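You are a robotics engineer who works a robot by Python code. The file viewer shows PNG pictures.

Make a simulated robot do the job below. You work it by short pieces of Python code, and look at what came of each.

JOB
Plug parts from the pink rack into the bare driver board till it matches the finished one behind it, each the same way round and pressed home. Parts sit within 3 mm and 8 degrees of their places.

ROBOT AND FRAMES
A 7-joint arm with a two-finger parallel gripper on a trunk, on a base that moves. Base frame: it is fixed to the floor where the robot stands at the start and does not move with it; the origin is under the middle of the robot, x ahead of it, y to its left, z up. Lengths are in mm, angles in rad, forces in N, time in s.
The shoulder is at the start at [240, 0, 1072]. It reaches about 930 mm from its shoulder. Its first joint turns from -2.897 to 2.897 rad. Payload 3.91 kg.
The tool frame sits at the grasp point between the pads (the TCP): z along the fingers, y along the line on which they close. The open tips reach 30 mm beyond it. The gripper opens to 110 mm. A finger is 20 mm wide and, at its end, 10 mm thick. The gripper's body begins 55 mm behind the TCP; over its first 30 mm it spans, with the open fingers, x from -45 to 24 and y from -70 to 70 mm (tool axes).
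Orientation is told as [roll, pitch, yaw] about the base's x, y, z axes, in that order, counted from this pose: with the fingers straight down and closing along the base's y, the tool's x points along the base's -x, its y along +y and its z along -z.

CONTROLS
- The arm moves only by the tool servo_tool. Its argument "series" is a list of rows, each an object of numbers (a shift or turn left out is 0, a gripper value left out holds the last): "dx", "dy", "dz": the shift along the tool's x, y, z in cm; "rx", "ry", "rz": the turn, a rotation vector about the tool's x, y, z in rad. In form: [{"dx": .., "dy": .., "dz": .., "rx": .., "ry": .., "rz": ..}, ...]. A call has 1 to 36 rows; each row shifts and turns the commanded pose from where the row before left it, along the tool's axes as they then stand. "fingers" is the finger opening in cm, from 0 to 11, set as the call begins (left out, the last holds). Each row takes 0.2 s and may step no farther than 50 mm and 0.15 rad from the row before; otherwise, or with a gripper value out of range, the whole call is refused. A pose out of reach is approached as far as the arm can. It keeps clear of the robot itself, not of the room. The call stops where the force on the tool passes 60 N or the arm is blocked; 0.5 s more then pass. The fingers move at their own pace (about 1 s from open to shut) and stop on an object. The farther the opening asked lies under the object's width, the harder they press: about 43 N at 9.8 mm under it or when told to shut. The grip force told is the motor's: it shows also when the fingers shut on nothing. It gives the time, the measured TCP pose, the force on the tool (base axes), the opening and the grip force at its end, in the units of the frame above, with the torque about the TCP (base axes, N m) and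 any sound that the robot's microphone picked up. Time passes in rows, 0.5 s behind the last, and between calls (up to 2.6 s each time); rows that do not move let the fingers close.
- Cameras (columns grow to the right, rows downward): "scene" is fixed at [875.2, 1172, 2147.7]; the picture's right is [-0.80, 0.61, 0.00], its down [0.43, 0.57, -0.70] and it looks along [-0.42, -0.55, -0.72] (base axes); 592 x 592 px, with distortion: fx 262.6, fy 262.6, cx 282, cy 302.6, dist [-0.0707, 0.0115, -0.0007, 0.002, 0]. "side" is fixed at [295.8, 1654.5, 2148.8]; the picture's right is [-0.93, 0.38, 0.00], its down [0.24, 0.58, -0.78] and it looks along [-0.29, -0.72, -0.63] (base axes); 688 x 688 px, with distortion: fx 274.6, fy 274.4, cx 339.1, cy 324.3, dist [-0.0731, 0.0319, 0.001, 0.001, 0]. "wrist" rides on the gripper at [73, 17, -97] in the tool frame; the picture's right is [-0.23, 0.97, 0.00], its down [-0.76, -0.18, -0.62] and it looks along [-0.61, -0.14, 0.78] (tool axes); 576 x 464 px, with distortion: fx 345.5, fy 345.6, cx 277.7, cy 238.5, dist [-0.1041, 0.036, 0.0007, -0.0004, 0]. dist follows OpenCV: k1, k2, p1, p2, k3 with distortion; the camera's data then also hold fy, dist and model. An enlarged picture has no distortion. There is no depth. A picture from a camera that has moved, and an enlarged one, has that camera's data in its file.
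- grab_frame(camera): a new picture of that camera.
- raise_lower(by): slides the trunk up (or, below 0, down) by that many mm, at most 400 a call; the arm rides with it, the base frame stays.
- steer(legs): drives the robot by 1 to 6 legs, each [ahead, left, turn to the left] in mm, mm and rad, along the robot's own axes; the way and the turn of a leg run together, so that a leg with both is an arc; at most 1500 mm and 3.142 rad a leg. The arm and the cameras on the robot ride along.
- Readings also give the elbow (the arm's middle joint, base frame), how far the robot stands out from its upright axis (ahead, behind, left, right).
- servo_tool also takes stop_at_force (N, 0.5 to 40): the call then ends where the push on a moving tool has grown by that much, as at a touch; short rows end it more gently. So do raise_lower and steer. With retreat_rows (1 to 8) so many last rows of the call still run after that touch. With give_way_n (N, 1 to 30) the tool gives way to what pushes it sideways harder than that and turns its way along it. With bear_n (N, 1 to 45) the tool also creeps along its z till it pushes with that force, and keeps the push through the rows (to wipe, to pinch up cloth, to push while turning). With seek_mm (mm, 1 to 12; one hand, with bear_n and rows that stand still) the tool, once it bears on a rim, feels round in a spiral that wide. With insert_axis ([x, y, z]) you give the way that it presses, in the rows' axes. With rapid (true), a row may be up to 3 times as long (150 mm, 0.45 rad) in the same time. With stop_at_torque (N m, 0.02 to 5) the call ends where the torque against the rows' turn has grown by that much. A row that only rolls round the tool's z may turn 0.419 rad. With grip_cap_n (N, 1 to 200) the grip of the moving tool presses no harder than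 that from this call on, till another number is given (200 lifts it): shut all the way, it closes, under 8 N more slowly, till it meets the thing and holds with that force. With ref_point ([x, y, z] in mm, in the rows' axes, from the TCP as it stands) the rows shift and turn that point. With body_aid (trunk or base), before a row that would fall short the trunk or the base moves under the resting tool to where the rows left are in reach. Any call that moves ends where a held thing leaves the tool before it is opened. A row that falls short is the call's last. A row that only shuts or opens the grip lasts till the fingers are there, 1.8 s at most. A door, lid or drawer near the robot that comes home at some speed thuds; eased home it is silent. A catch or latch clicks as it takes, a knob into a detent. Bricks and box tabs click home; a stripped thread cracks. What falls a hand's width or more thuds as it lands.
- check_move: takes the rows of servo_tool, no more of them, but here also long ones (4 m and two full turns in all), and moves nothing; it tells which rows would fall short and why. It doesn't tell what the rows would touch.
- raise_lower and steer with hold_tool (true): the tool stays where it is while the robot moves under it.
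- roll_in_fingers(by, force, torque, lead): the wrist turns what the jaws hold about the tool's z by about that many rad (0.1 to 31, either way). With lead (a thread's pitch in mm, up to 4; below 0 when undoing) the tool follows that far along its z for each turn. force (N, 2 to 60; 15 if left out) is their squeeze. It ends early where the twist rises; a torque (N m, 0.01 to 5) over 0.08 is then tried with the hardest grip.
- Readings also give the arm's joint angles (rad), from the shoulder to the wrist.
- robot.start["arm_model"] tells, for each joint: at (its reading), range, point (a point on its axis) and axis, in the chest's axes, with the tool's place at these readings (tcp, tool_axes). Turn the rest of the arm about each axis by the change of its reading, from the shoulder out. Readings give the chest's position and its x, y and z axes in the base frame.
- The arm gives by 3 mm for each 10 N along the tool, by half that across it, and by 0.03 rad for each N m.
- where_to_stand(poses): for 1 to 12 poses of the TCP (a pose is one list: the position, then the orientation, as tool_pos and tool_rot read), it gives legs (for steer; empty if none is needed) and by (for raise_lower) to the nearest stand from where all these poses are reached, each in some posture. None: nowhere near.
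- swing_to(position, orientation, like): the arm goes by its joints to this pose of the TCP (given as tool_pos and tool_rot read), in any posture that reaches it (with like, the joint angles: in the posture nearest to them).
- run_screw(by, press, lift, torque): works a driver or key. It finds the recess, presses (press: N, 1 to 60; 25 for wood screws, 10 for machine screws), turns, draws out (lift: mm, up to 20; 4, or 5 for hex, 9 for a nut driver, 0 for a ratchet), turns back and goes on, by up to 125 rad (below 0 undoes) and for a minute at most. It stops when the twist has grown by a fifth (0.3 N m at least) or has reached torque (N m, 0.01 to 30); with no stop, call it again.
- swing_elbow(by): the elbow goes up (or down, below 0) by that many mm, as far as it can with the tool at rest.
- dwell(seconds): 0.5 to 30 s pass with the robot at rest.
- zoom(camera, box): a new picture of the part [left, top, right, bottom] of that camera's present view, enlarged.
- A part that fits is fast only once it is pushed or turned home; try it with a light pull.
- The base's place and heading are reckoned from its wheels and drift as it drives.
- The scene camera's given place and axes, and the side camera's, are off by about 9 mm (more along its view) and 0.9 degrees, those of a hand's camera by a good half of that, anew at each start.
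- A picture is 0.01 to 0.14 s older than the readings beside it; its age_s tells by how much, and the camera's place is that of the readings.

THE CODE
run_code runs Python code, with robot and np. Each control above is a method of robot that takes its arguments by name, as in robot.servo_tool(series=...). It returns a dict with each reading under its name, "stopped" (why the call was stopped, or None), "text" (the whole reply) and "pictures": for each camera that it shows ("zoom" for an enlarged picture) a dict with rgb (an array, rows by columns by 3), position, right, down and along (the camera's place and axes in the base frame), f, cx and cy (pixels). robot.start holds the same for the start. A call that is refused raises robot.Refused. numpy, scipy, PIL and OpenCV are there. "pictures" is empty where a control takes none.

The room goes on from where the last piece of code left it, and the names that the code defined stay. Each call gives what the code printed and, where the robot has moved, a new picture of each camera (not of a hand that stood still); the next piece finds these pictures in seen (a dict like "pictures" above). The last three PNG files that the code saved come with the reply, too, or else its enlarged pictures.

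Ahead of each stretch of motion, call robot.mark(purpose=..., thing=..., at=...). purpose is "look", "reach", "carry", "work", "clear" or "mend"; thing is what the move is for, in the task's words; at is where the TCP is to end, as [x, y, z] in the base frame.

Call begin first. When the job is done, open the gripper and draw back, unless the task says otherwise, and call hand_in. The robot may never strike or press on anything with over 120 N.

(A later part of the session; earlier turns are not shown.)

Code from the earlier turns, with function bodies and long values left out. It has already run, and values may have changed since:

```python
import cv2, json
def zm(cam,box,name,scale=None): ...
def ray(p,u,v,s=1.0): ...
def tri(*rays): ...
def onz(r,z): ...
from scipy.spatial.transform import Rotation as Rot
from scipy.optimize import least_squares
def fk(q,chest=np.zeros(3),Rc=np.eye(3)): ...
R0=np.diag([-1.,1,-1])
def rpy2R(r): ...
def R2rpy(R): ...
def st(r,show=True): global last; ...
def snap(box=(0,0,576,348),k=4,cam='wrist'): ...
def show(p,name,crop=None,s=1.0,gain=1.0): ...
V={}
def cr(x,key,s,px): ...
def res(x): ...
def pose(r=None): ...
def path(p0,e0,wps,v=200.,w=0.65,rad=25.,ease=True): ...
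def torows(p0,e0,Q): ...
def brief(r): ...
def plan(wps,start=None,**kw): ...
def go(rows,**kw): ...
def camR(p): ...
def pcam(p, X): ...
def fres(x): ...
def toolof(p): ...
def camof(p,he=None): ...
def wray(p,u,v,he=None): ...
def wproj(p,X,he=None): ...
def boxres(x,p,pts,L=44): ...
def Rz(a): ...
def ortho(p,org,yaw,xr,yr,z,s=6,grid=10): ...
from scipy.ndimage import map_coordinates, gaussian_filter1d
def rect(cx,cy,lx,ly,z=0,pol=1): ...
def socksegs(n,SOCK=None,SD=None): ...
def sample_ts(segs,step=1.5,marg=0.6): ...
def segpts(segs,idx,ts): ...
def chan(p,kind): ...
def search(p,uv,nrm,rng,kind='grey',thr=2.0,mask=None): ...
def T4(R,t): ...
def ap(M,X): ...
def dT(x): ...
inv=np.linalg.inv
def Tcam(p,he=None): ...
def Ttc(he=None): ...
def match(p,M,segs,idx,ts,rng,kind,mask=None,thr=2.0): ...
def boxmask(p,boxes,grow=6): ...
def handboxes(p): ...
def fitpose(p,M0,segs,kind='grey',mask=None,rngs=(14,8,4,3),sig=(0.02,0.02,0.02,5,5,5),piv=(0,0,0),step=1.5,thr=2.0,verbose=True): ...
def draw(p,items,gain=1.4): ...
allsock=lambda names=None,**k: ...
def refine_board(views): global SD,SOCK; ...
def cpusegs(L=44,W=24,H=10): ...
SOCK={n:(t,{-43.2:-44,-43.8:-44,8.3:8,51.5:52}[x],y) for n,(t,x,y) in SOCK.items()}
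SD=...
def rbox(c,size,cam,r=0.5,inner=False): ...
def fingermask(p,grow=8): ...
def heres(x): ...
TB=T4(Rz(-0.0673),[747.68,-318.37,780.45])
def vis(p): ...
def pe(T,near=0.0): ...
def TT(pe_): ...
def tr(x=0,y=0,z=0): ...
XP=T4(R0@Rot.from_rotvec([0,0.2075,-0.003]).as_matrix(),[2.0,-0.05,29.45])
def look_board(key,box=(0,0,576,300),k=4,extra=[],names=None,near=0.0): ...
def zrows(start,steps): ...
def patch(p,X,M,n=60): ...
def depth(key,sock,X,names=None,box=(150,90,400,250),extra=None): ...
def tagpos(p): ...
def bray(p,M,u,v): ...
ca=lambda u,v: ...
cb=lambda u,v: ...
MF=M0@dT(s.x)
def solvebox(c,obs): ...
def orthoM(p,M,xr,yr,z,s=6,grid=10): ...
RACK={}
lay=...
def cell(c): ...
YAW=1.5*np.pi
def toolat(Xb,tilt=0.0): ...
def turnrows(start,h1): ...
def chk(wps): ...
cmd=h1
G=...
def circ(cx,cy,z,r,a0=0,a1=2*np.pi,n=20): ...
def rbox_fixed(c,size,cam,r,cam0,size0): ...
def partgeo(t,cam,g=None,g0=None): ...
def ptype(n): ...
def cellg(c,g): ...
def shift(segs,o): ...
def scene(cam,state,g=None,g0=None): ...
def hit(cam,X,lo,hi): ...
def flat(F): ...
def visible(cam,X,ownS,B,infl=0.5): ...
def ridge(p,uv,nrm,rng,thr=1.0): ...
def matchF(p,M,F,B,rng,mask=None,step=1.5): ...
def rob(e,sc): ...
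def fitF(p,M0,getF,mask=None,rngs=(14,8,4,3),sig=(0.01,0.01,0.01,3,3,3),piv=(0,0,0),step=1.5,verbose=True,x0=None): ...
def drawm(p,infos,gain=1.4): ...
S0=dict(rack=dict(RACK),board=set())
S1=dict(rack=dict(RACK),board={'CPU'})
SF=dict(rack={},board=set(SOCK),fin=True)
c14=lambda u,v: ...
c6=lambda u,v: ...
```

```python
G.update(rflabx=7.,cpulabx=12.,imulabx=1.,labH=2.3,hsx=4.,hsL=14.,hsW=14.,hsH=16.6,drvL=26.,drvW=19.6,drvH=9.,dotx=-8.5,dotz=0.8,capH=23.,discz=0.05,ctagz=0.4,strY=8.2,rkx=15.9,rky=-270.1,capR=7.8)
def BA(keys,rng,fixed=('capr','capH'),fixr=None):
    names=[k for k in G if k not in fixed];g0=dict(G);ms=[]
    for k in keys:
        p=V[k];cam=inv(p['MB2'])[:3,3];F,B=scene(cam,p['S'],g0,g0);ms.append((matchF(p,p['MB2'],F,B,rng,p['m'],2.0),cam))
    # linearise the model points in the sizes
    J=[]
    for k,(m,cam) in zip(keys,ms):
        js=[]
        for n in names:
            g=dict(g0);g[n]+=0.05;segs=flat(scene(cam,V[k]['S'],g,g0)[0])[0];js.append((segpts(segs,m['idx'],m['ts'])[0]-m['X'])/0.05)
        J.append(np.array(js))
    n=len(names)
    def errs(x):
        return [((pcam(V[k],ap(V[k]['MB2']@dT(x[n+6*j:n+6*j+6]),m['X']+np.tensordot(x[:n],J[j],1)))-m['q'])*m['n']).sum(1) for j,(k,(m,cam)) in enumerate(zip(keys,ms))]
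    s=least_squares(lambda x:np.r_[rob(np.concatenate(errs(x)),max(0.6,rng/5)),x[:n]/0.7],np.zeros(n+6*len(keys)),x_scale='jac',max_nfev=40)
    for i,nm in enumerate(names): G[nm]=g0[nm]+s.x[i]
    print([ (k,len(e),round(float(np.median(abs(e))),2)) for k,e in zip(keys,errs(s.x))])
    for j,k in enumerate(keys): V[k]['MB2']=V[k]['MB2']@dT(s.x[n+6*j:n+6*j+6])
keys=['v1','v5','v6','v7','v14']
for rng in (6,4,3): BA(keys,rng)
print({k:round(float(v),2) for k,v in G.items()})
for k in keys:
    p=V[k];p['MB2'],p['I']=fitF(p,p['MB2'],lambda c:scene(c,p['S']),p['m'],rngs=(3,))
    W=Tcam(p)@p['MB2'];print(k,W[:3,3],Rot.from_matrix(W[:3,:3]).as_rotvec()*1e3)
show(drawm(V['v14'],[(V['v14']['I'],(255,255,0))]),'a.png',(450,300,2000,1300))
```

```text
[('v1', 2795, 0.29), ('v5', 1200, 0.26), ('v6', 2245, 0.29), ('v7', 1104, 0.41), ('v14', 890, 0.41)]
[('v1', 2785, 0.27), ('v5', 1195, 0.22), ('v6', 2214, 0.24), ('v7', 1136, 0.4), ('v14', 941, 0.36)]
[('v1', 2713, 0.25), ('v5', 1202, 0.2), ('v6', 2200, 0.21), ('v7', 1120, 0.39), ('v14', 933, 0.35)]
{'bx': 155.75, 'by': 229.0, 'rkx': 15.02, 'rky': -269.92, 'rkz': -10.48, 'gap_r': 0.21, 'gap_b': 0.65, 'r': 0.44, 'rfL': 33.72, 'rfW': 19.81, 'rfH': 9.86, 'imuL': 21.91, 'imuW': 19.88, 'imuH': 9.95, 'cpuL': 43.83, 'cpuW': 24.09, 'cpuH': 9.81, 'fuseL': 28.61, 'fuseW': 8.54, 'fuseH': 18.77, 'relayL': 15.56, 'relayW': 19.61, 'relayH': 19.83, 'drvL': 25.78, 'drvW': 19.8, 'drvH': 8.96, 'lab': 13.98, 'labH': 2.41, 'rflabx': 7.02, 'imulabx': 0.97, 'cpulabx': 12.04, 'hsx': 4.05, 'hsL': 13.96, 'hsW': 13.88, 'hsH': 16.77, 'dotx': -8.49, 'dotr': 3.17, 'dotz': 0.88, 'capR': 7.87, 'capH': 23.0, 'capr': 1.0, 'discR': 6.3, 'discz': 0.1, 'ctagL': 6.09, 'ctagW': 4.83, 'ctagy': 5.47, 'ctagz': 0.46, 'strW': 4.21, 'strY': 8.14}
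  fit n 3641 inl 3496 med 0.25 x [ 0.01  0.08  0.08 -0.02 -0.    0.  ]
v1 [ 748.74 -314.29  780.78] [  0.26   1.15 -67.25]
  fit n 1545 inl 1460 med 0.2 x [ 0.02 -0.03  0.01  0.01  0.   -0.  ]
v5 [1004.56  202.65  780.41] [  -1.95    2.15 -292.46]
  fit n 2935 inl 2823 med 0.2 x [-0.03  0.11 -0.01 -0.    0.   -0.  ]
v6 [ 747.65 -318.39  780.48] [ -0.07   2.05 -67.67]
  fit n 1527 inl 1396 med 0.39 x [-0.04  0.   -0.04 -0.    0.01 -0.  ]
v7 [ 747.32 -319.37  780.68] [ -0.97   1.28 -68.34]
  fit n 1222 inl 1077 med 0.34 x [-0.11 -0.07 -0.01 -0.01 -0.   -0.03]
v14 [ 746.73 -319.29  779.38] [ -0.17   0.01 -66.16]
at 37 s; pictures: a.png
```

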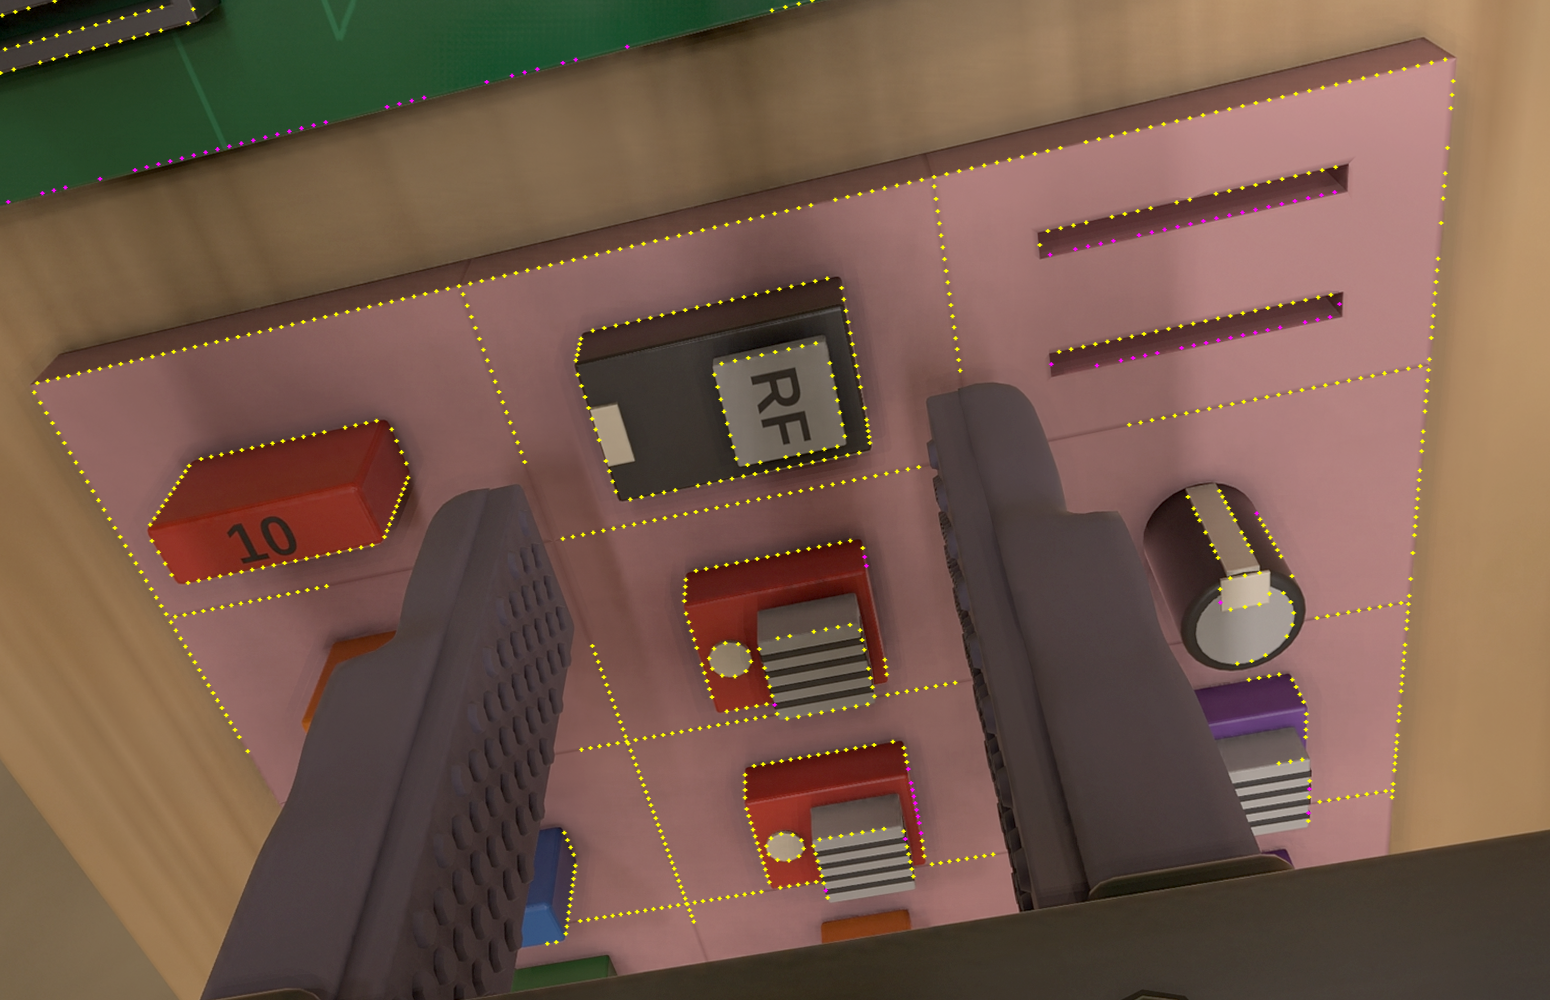

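```python
RK=np.array([G['rkx'],G['rky'],G['rkz']+G['gap_r']])
V['v14']['MB']=V['v14']['MB2']
ST=dict(rack=dict(RACK),board={'CPU'})
def handboxes(p):
    M=inv(Ttc());h=p['opening']/2+0.5
    return [(M,(-10.2,h,10),(10.2,h+10.5,30.2)),(M,(-10.2,-h-10.5,10),(10.2,-h,30.2)),(M,(-10.6,h-0.6,-55),(10.6,h+16.5,13)),(M,(-10.6,-h-16.5,-55),(10.6,-h+0.6,13)),(M,(-24,-60,-62),(22,60,-52))]
def partboxes(t,X): return [(inv(Ttc())@X,np.array(lo)-[1,1,7 if k==0 else 0],np.array(hi)+1) for k,(lo,hi) in enumerate(partgeo(t,[0,100,100])[1])]
def getpart(t):
    def f(cam):
        F,B=partgeo(t,cam);return [(s,'rgb',k) for s,k in F],[(k,np.array(lo,float),np.array(hi,float)) for k,(lo,hi) in enumerate(B)]
    return f
def locate(key,state,held=None,box=(40,20,540,290),k=4,guess=None):
    p=V[key]=snap(box,k);p['S']=dict(rack=dict(state['rack']),board=set(state['board']));p['cmd']=cmd
    p['m']=boxmask(p,handboxes(p)+(partboxes(*held) if held else []),5)
    T=toolof(p);Tm=T4(T[1],(T[0]+p['tp'])/2+OFF0)
    piv=ap(inv(TB)@Tm,[0,0,30])
    p['MB'],p['I']=fitF(p,inv(Tm@Ttc())@TB,lambda c:scene(c,p['S']),p['m'],rngs=(20,12,6,4,3),sig=(0.005,0.005,0.005,2,2,2),piv=piv)
    v=pe(vis(p),4.645);p['vis']=v;print('  ',key,'vis-cmd',v[0]-cmd[0],(v[1]-cmd[1])*1e3,'vis-read',v[0]-(T[0]+p['tp'])/2,'sd',np.sqrt(np.diag(p['I']['cov']))[3:]);return p
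OFF0=np.array([0.5,1.0,0.7])
v=pe(vis(V['v14']),4.645);print(v[0]-cmd[0],(v[1]-cmd[1])*1e3,v[0]-(toolof(V['v14'])[0]+V['v14']['tp'])/2)
off=v[0]-cmd[0];offr=v[1]-cmd[1]
g=toolat(cell((1,6))+[0,0,2.5]);g=(g[0]-off,g[1]-offr*0.5);print(g)
r=go(plan([g],start=cmd,v=80));cmd=g
r=go([{}],fingers=0)
def ingrip(key,c,t):
    S=dict(rack={a:b for a,b in ST['rack'].items() if a!=c},board=ST['board'])
    X0=inv(TT((cmd[0]+off,cmd[1])))@TB@tr(*cell(c))
    p=locate(key,S,(t,X0),box=(90,50,470,280))
    p['MP'],p['IP']=fitF(p,p['MB']@tr(*cell(c)),getpart(t),boxmask(p,handboxes(p),3),rngs=(12,7,4,3),sig=(0.015,0.015,0.05 if t=='cap' else 0.015,0.6,0.6,0.12),step=0.6)
    X=Ttc()@p['MP'];print('   part in tool',X[:3,3],Rot.from_matrix((Rz(YAW)@R0)@X[:3,:3]).as_rotvec()*1e3);return p,X
p,X=ingrip('rf_g',(1,6),'rf')
show(drawm(p,[(p['I'],(255,255,0)),(p['IP'],(0,255,255))]),'a.png')
```

```text
[ 1.25 -0.76  0.19] [-0.39 -2.36 -0.8 ] [0.78 0.84 1.04]
(array([ 750.93, -474.19,  802.49]), array([0.  , 0.  , 4.65]))
t 38.0 pos [750.8, -475.1, 802.0] rot [-0.001, -0.002, -1.639] F [0.5, 0.0, -0.7] T [0.02, -0.04, -0.04] open 42.9 0.0 q [-0.827, 1.555, 1.648, 1.728, 1.597, 1.496, -2.611] stop: None ["joints allow a turn about the tool's z of: [5.585, -0.349]"]
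t 39.0 pos [751.3, -475.0, 802.1] rot [0.0, -0.002, -1.639] F [0.6, 0.2, 0.6] T [0.01, 0.03, -0.02] open 32.6 42.9 q [-0.827, 1.555, 1.648, 1.726, 1.599, 1.494, -2.611] stop: None ['mean force: [0.51, 0.27, 0.19]', "joints allow a turn about the tool's z of: [5.585, -0.349]"]
  fit n 578 inl 490 med 0.41 x [ 1.5  -0.17 -1.61  0.06 -0.1   0.36]
   rf_g vis-cmd [ 0.82  0.75 -0.03] [ 1.99 -3.76 -0.1 ] vis-read [0.45 1.14 0.34] sd [0.02 0.02 0.04]
  fit n 190 inl 190 med 0.21 x [ 3.09 -2.12  1.09 -0.5  -0.01  0.04]
   part in tool [-1.4  -0.04 32.25] [5.67 0.06 0.78]
at 39 s; pictures: scene, wrist, side, a.png
```

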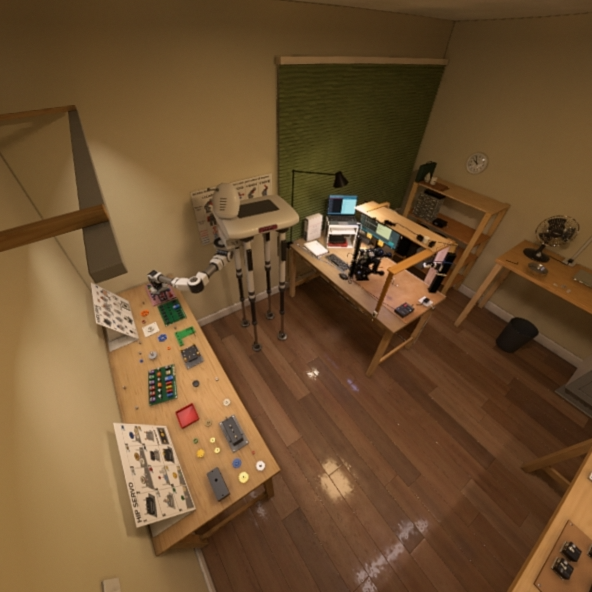

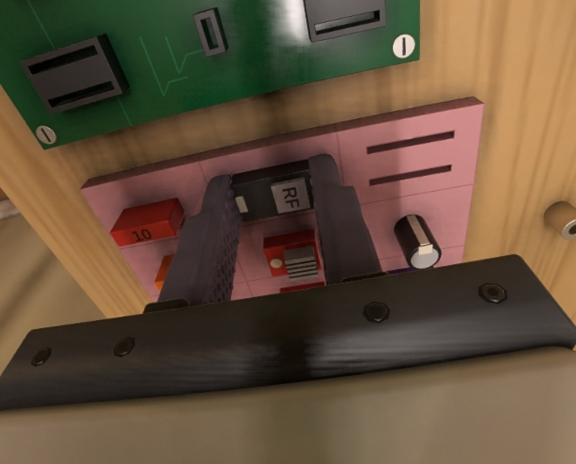

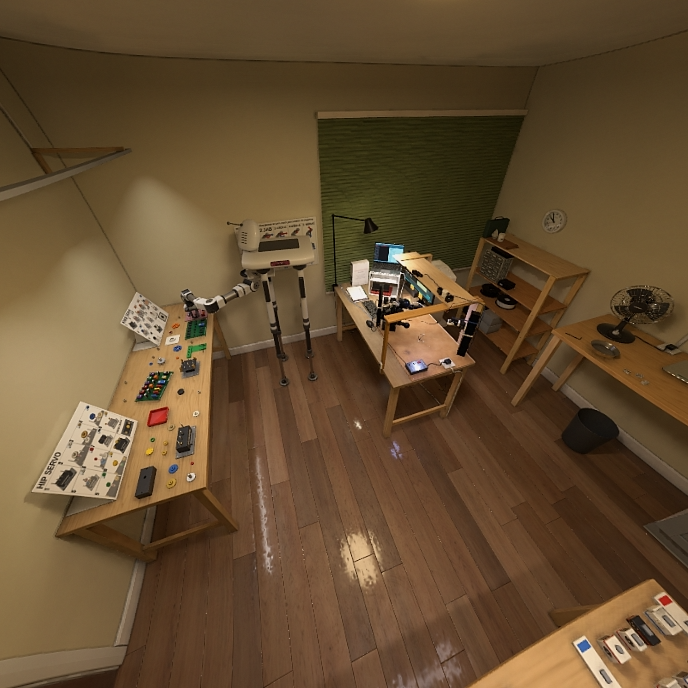

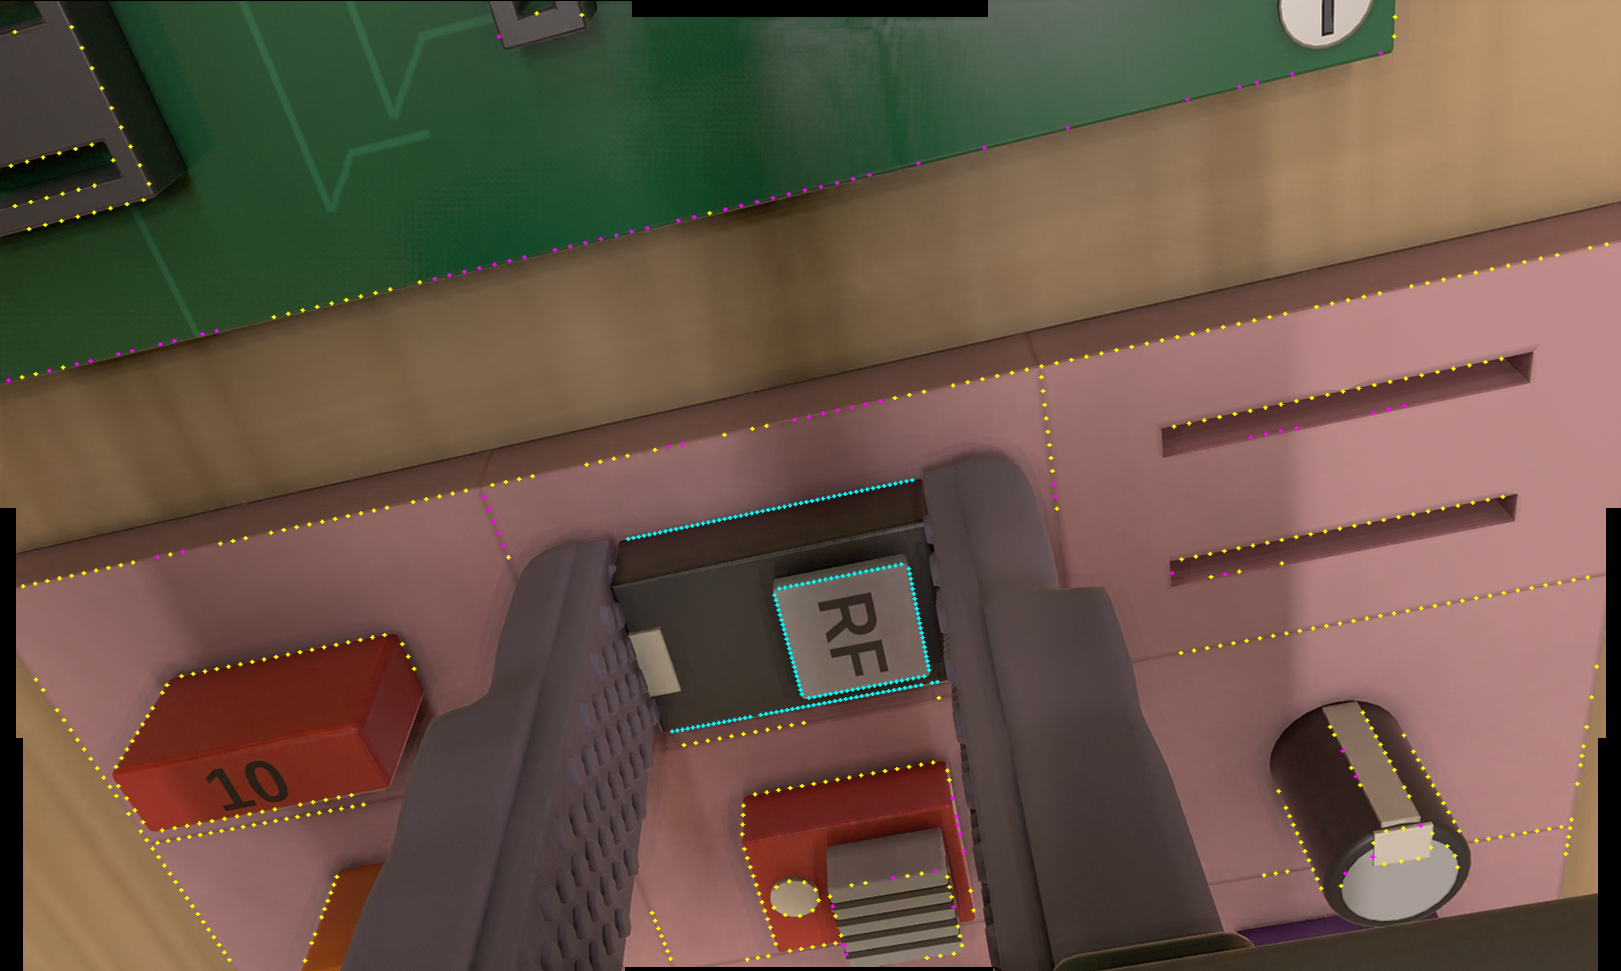

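```python
OFF0=np.array([0.6,1.0,0.5])
OFFC=np.array([0.9,0.3,0.0])   # seen minus commanded, typical
HOV=12.
def sock(n): return np.array([SOCK[n][1],SOCK[n][2],0.])
def carry(n,X,thing,clear=42.):
    global cmd
    tg=pe(TB@tr(*(sock(n)+[0,0,HOV]))@inv(X),4.645);tg=(tg[0]-OFFC,tg[1])
    zc=tg[0][2]+clear-HOV
    robot.mark(purpose='carry',thing=thing,at=[round(float(v),1) for v in tg[0]-[0,0,HOV]])
    rows=plan([(np.r_[cmd[0][:2],zc],cmd[1]),(np.r_[tg[0][:2],zc],tg[1]),tg],start=cmd,v=170,rad=24)
    r=go(rows);cmd=tg;return r
def measure(key,n,t,X,box=(40,20,540,290)):
    p=locate(key,ST,(t,X),box=box)
    p['MP'],p['IP']=fitF(p,inv(Ttc())@X,getpart(t),boxmask(p,handboxes(p),3),rngs=(8,4,3),sig=(0.008,0.008,0.03 if t=='cap' else 0.008,0.4,0.4,0.08),step=0.6)
    E=inv(p['MB']@tr(*sock(n)))@p['MP'];tip=ap(E,[0,0,-4]);rv=Rot.from_matrix(E[:3,:3]).as_rotvec();print('   in socket frame',E[:3,3],'pins',tip,'rot',rv*1e3);return p,E
ST['rack'].pop((1,6))
r=carry('RF',X,'RF module',clear=34)
p,E=measure('rf_h','RF','rf',X)
show(drawm(p,[(p['I'],(255,255,0)),(p['IP'],(0,255,255))]),'a.png',s=0.8)
```

```text
t 40.9 pos [695.4, -405.6, 822.4] rot [0.0, -0.002, -1.639] F [0.6, -0.1, -0.3] T [-0.02, 0.01, 0.03] open 32.6 43.4 q [-1.073, 1.595, 1.625, 1.981, 1.569, 1.51, -2.618] stop: None ["joints allow a turn about the tool's z of: [5.585, -0.349]"]
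  fit n 784 inl 702 med 0.34 x [-1.99  0.13 -2.77  0.23  0.6  -0.4 ]
   rf_h vis-cmd [-0.81  0.39 -1.05] [2.19 6.27 1.96] vis-read [0.32 0.36 0.9 ] sd [0.02 0.02 0.04]
  fit n 184 inl 153 med 0.22 x [-1.33 -1.9   2.83 -0.03  0.    0.04]
   in socket frame [-1.66  0.18 10.98] pins [-1.65  0.2   6.98] rot [ 4.94 -4.1   4.79]
at 41 s; pictures: scene, wrist, side, a.png
```

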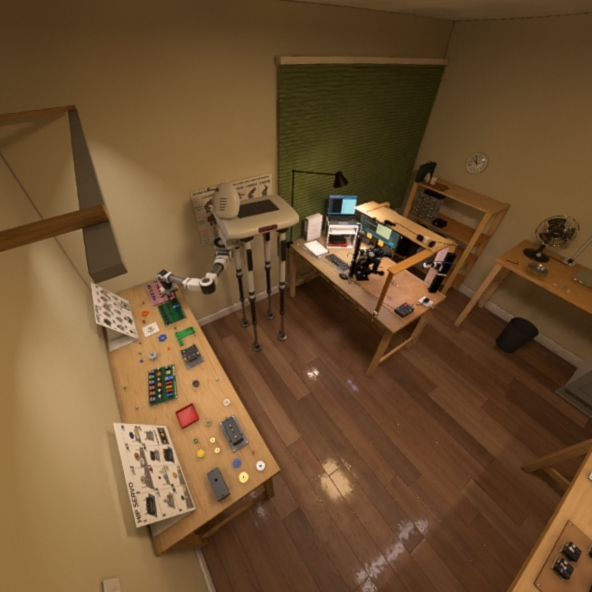

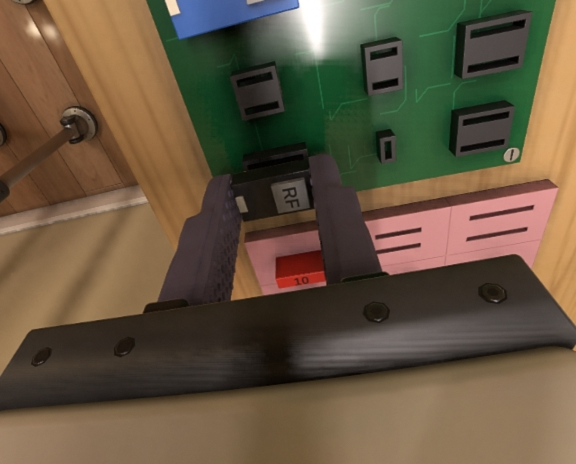

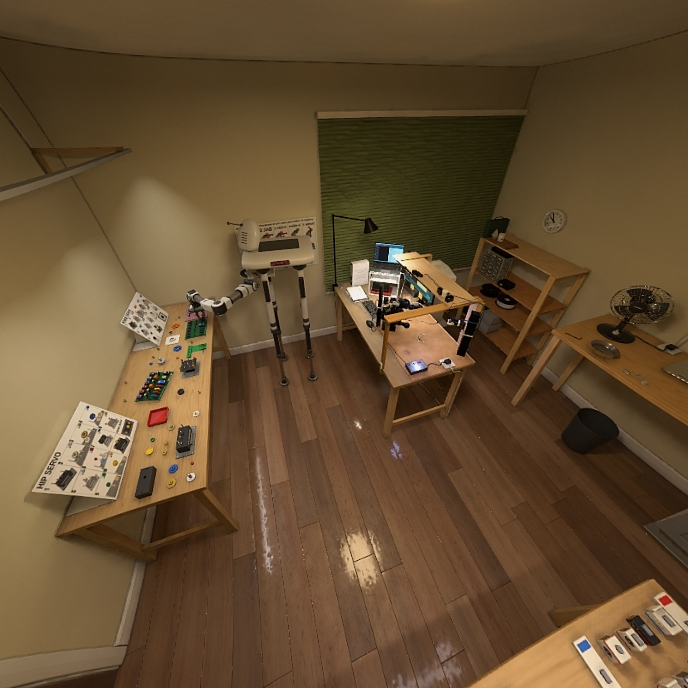

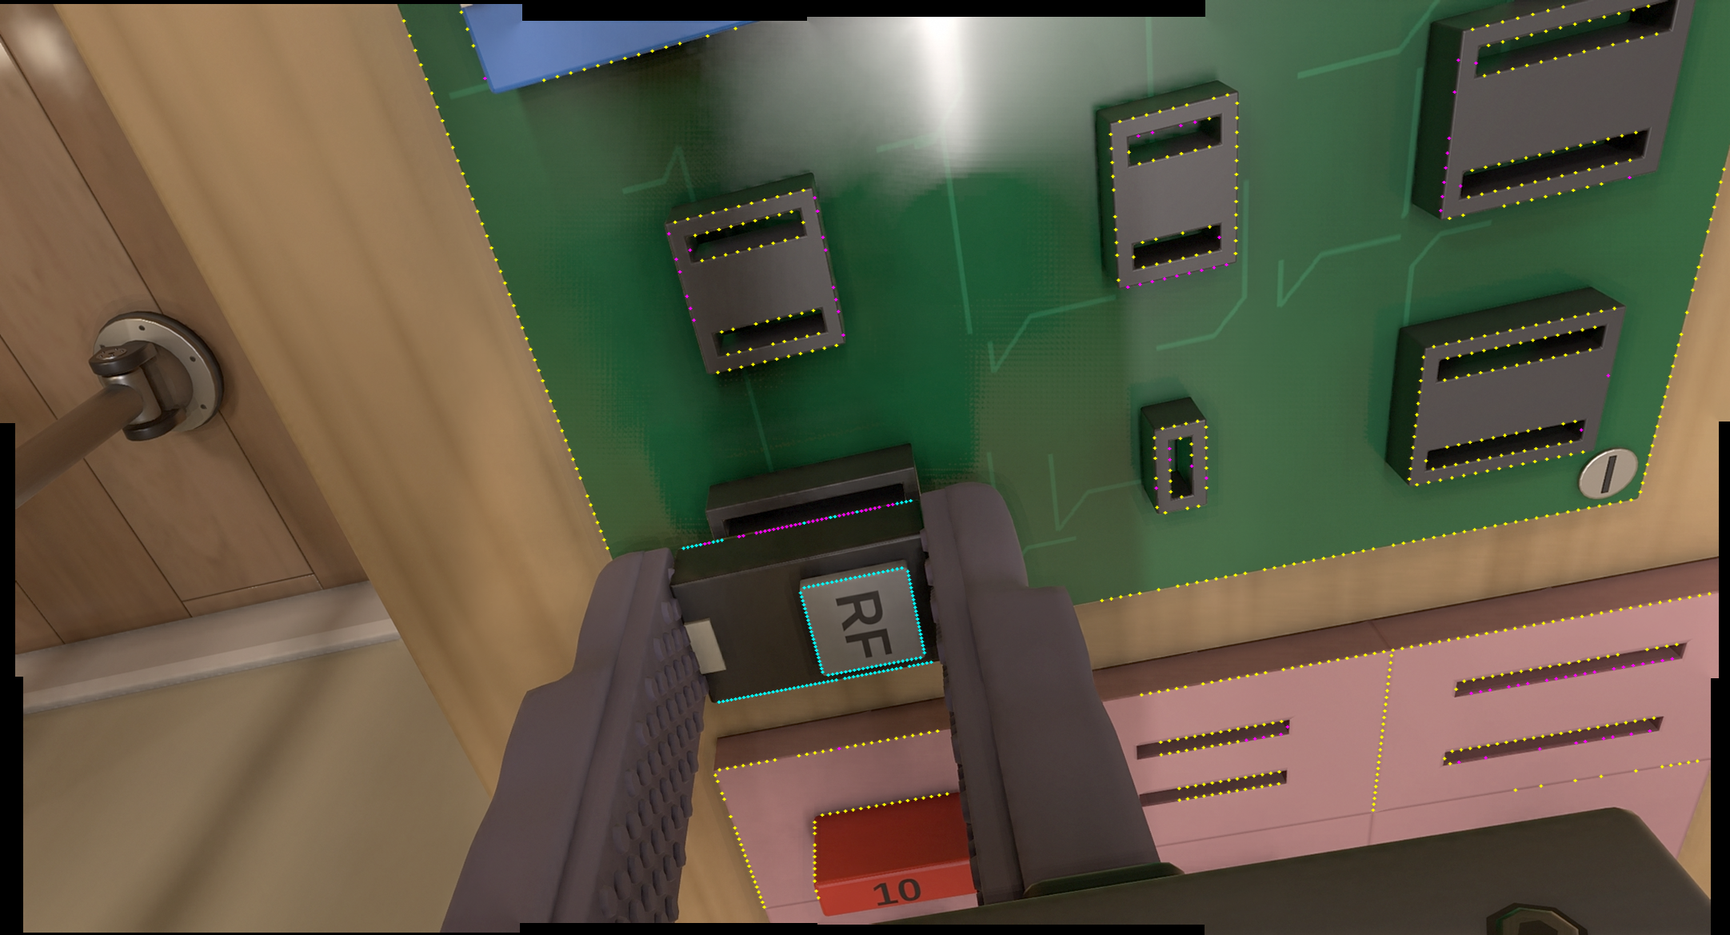

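```python
def correction(E,gainr=0.7):
    rv=Rot.from_matrix(E[:3,:3]).as_rotvec();R=TB[:3,:3]
    dR=Rot.from_rotvec(-R@rv*gainr).as_matrix();Rt=rpy2R(cmd[1]);Rn=dR@Rt
    return dR,Rn
def target(E,X,z,gainr=0.7):
    """commanded pose that puts the pins over the socket, underside at height z"""
    Xp=ap(X,[0,0,-4]);tip=ap(E,[0,0,-4]);dR,Rn=correction(E,gainr);Rt=rpy2R(cmd[1])
    pins=cmd[0]+Rt@Xp+TB[:3,:3]@(np.array([0,0,z-4])-tip)
    return pe(T4(Rn,pins-Rn@Xp),4.645)
tg=target(E,X,7.8)
r=go(torows(cmd[0],cmd[1],[np.r_[tg[0]+[0,0,1.5],tg[1]],np.r_[tg]]));cmd=tg
p,E=measure('rf_h2','RF','rf',X,box=(140,40,540,250))
```

```text
t 41.6 pos [698.8, -406.0, 820.1] rot [-0.005, -0.011, -1.64] F [-0.8, -0.7, -0.6] T [0.01, 0.01, 0.0] open 32.6 42.9 q [-1.068, 1.588, 1.627, 1.967, 1.567, 1.506, -2.608] stop: None ["joints allow a turn about the tool's z of: [5.585, -0.349]"]
  fit n 634 inl 561 med 0.35 x [-2.58  0.45 -1.93  1.09  0.19  0.49]
   rf_h2 vis-cmd [ 0.16 -0.18 -0.28] [0.52 2.67 5.09] vis-read [-0.52  0.81  0.01] sd [0.02 0.02 0.05]
  fit n 186 inl 145 med 0.28 x [-2.78 -0.76  0.3  -0.03  0.01  0.06]
   in socket frame [ 0.95 -0.62  8.59] pins [ 0.95 -0.63  4.59] rot [-3.57  1.58  2.05]
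at 42 s; pictures: scene, wrist, side, 229_zoom.png, 230_zoom.png, 231_zoom.png
```

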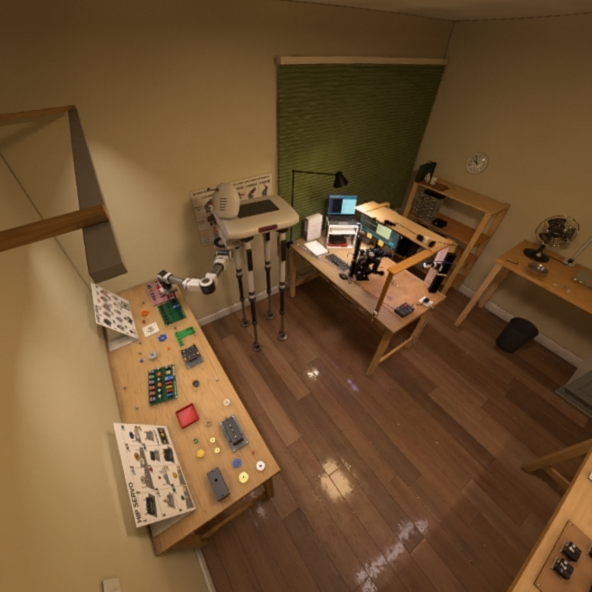

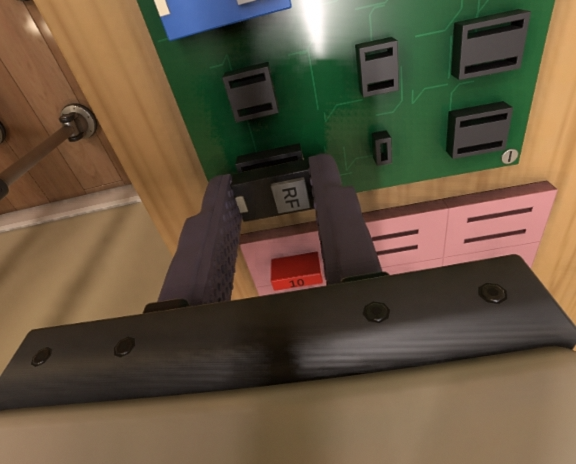

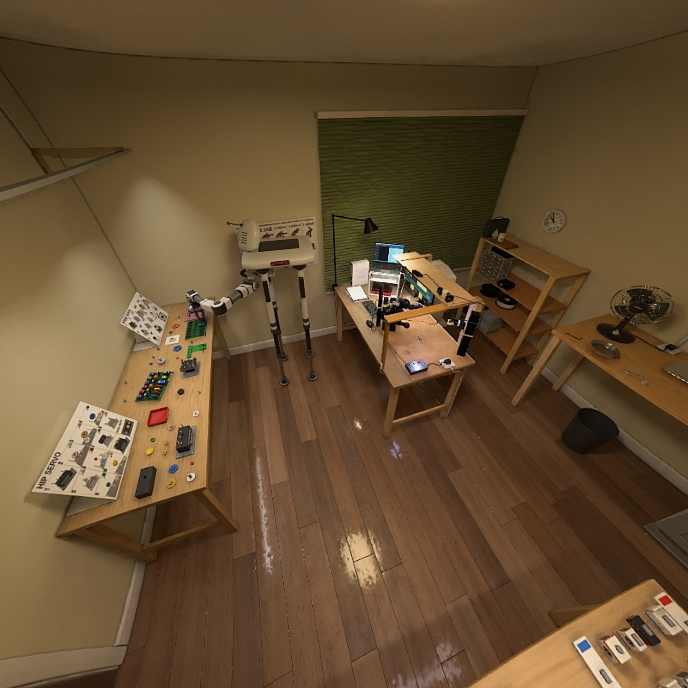

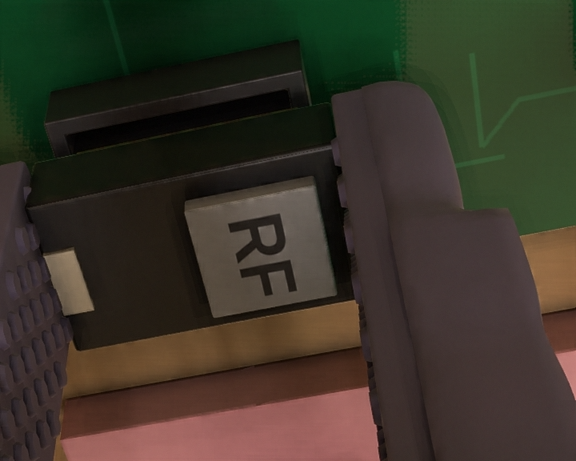

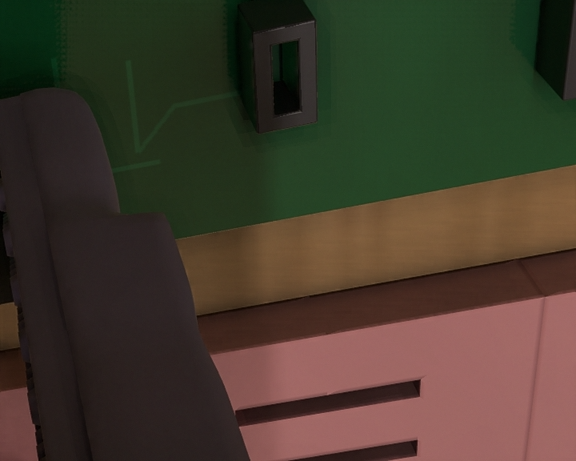

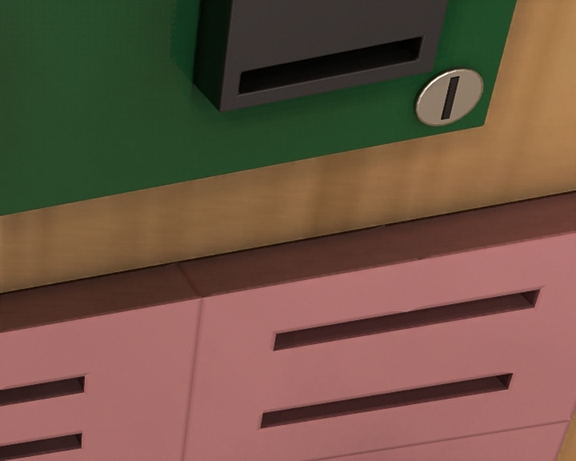

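```python
r=robot.grab_frame(camera='wrist');print(r['text'],{k:v for k,v in r['pictures']['wrist'].items() if k in('position','age_s')},V['rf_h2']['poss'])
p,E=measure('rf_h3','RF','rf',X,box=(140,40,540,250))
print([ (k,np.ptp(V[k]['poss'],axis=0)) for k in ('v14','rf_g','rf_h','rf_h2','rf_h3')])
show(drawm(p,[(p['I'],(255,255,0)),(p['IP'],(0,255,255))]),'a.png',s=0.6)
```

```text
taken {'position': array([ 722.2, -333.5,  918.9]), 'age_s': 0.037} [array([ 722.2, -333.5,  918.9]), array([ 722.2, -333.5,  918.9]), array([ 722.2, -333.5,  918.9]), array([ 722.2, -333.5,  918.9]), array([ 722.2, -333.5,  918.9]), array([ 722.2, -333.5,  918.9]), array([ 722.2, -333.5,  918.9]), array([ 722.2, -333.5,  918.9])]
  fit n 633 inl 564 med 0.35 x [-2.61  0.37 -1.92  1.08  0.18  0.48]
   rf_h3 vis-cmd [ 0.17 -0.18 -0.28] [0.45 2.69 5.08] vis-read [-0.51  0.81  0.02] sd [0.02 0.02 0.05]
  fit n 186 inl 145 med 0.3 x [-2.75 -0.86  0.12 -0.03  0.01  0.06]
   in socket frame [ 0.96 -0.61  8.6 ] pins [ 0.95 -0.63  4.6 ] rot [-3.53  1.55  1.86]
[('v14', array([0., 0., 0.])), ('rf_g', array([0., 0., 0.])), ('rf_h', array([0., 0., 0.])), ('rf_h2', array([0., 0., 0.])), ('rf_h3', array([0., 0., 0.]))]
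at 42 s; pictures: a.png
```

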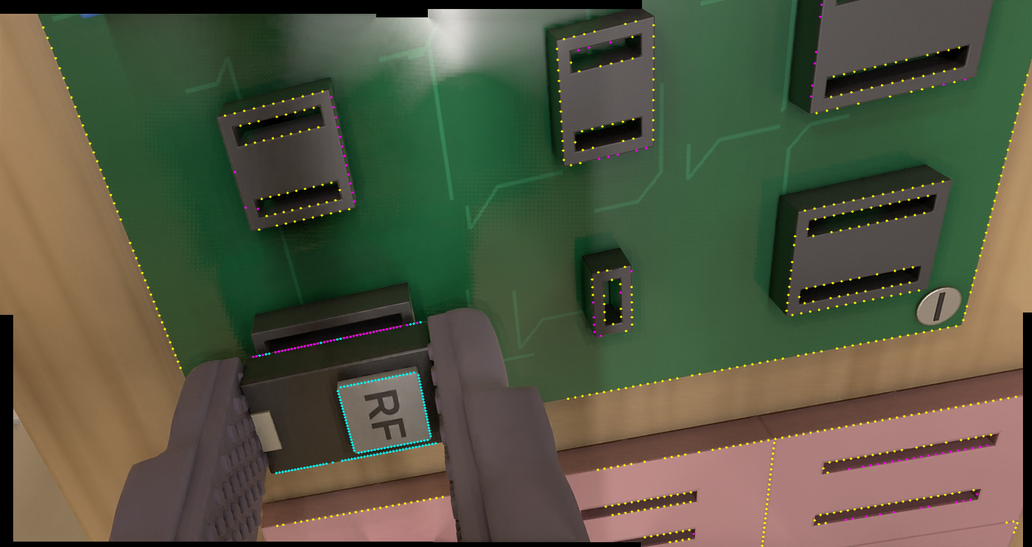

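```python
def lin(a,b,ws): 
    A=np.r_[a];B=np.r_[b];return [A+(B-A)*w for w in ws]
tg=target(E,X,7.0,0.0)
r=go(torows(cmd[0],cmd[1],lin(cmd,tg,[.35,.7,1])));cmd=tg
p,E=measure('rf_h4','RF','rf',X,box=(140,40,540,250))
show(drawm(p,[(p['I'],(255,255,0)),(p['IP'],(0,255,255))]),'a.png',s=0.6)
```

```text
t 42.3 pos [697.7, -404.8, 819.7] rot [-0.005, -0.009, -1.64] F [0.5, 0.6, 0.6] T [-0.01, 0.0, 0.02] open 32.6 43.1 q [-1.072, 1.588, 1.628, 1.97, 1.571, 1.504, -2.609] stop: None ["joints allow a turn about the tool's z of: [5.585, -0.349]"]
  fit n 625 inl 558 med 0.34 x [-3.33  2.1  -1.32  0.61  0.47  0.22]
   rf_h4 vis-cmd [ 0.27 -0.1   0.44] [1.08 3.59 5.58] vis-read [-0.1   0.48  0.28] sd [0.02 0.02 0.05]
  fit n 183 inl 147 med 0.35 x [-2.55 -0.91 -0.52 -0.02  0.02  0.07]
   in socket frame [0.13 0.14 7.72] pins [0.12 0.13 3.72] rot [-2.43  0.87  1.72]
at 42 s; pictures: scene, wrist, side, a.png
```

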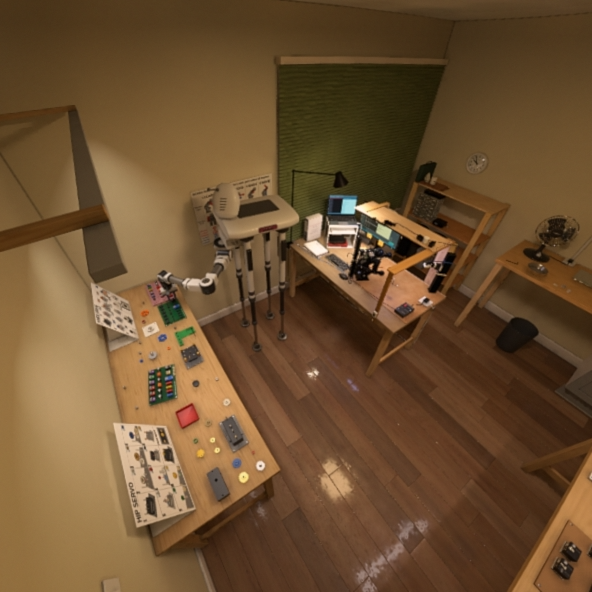

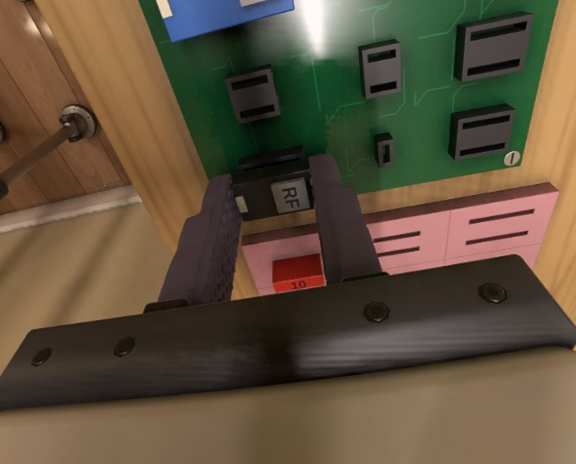

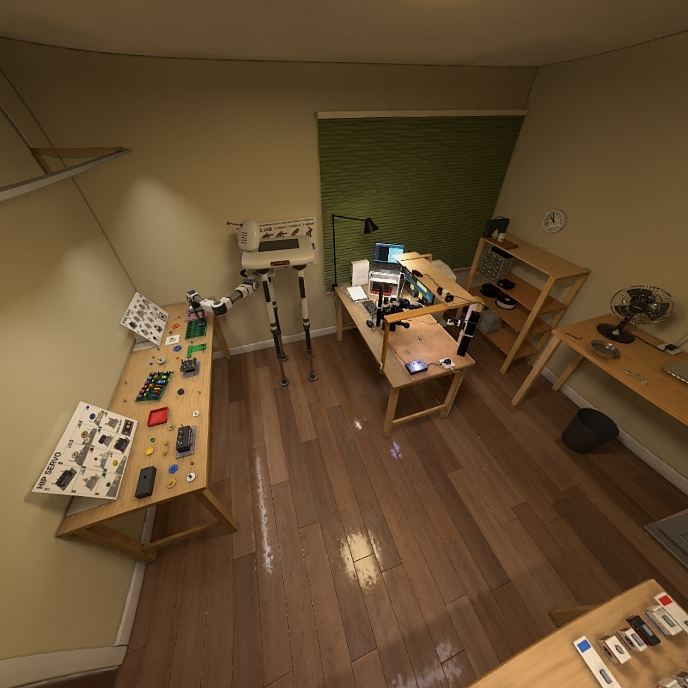

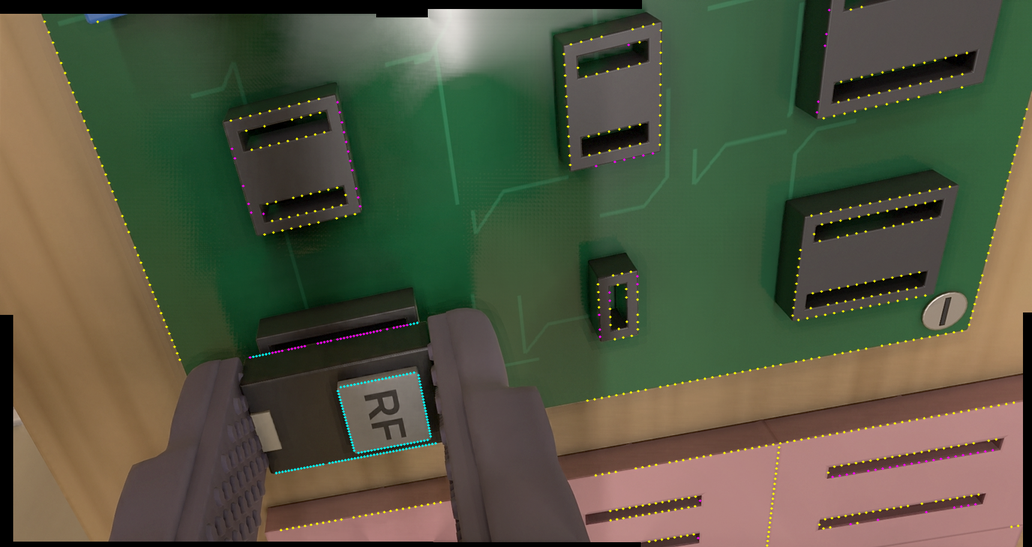

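```python
def press(E,X,thing,over=6.5,zs=None):
    global cmd
    z0=E[2,3];t0=target(E,X,z0,0.0)
    robot.mark(purpose='work',thing=thing+', press home',at=[round(float(v),1) for v in t0[0]-[0,0,z0-0.6]])
    zs=zs or [z for z in (9.0,7.6,6.2,4.5) if z<z0-0.6]+[2.2,-0.5,-3.3,-over+0.6]
    Q=[np.r_[t0[0]+[0,0,z-z0],t0[1]] for z in zs];Q[0][:2]=cmd[0][:2]+(Q[0][:2]-cmd[0][:2])*(0.7 if zs[0]>7 else 1)
    r=go(torows(cmd[0],cmd[1],Q+[Q[-1],Q[-1]]),stop_at_force=22);cmd=(Q[-1][:3],Q[-1][3:]);return r
r=press(E,X,'RF module')
p,E=measure('rf_p','RF','rf',X,box=(140,40,540,250))
show(drawm(p,[(p['I'],(255,255,0)),(p['IP'],(0,255,255))]),'a.png',s=0.6)
```

```text
t 44.1 pos [698.5, -405.0, 811.8] rot [-0.002, -0.007, -1.638] F [1.2, 1.7, 13.1] T [0.1, 0.08, 0.01] open 32.6 43.3 q [-1.068, 1.58, 1.644, 1.97, 1.587, 1.496, -2.613] stop: None ['mean force: [0.67, 2.72, 13.05]', "joints allow a turn about the tool's z of: [5.585, -0.349]", 'heard: snap']
  fit n 580 inl 517 med 0.37 x [-1.47 -0.52 -0.49  0.74  0.71 -0.06]
   rf_p vis-cmd [ 0.31 -0.01  6.62] [1.64 4.29 5.05] vis-read [-0.17  0.29  0.56] sd [0.02 0.02 0.05]
  fit n 180 inl 170 med 0.31 x [-2.86 -0.14  0.97 -0.04 -0.08 -0.02]
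   in socket frame [0.04 0.03 0.19] pins [ 0.03  0.02 -3.81] rot [-2.04  1.07  2.69]
at 44 s; pictures: scene, wrist, side, a.png
```

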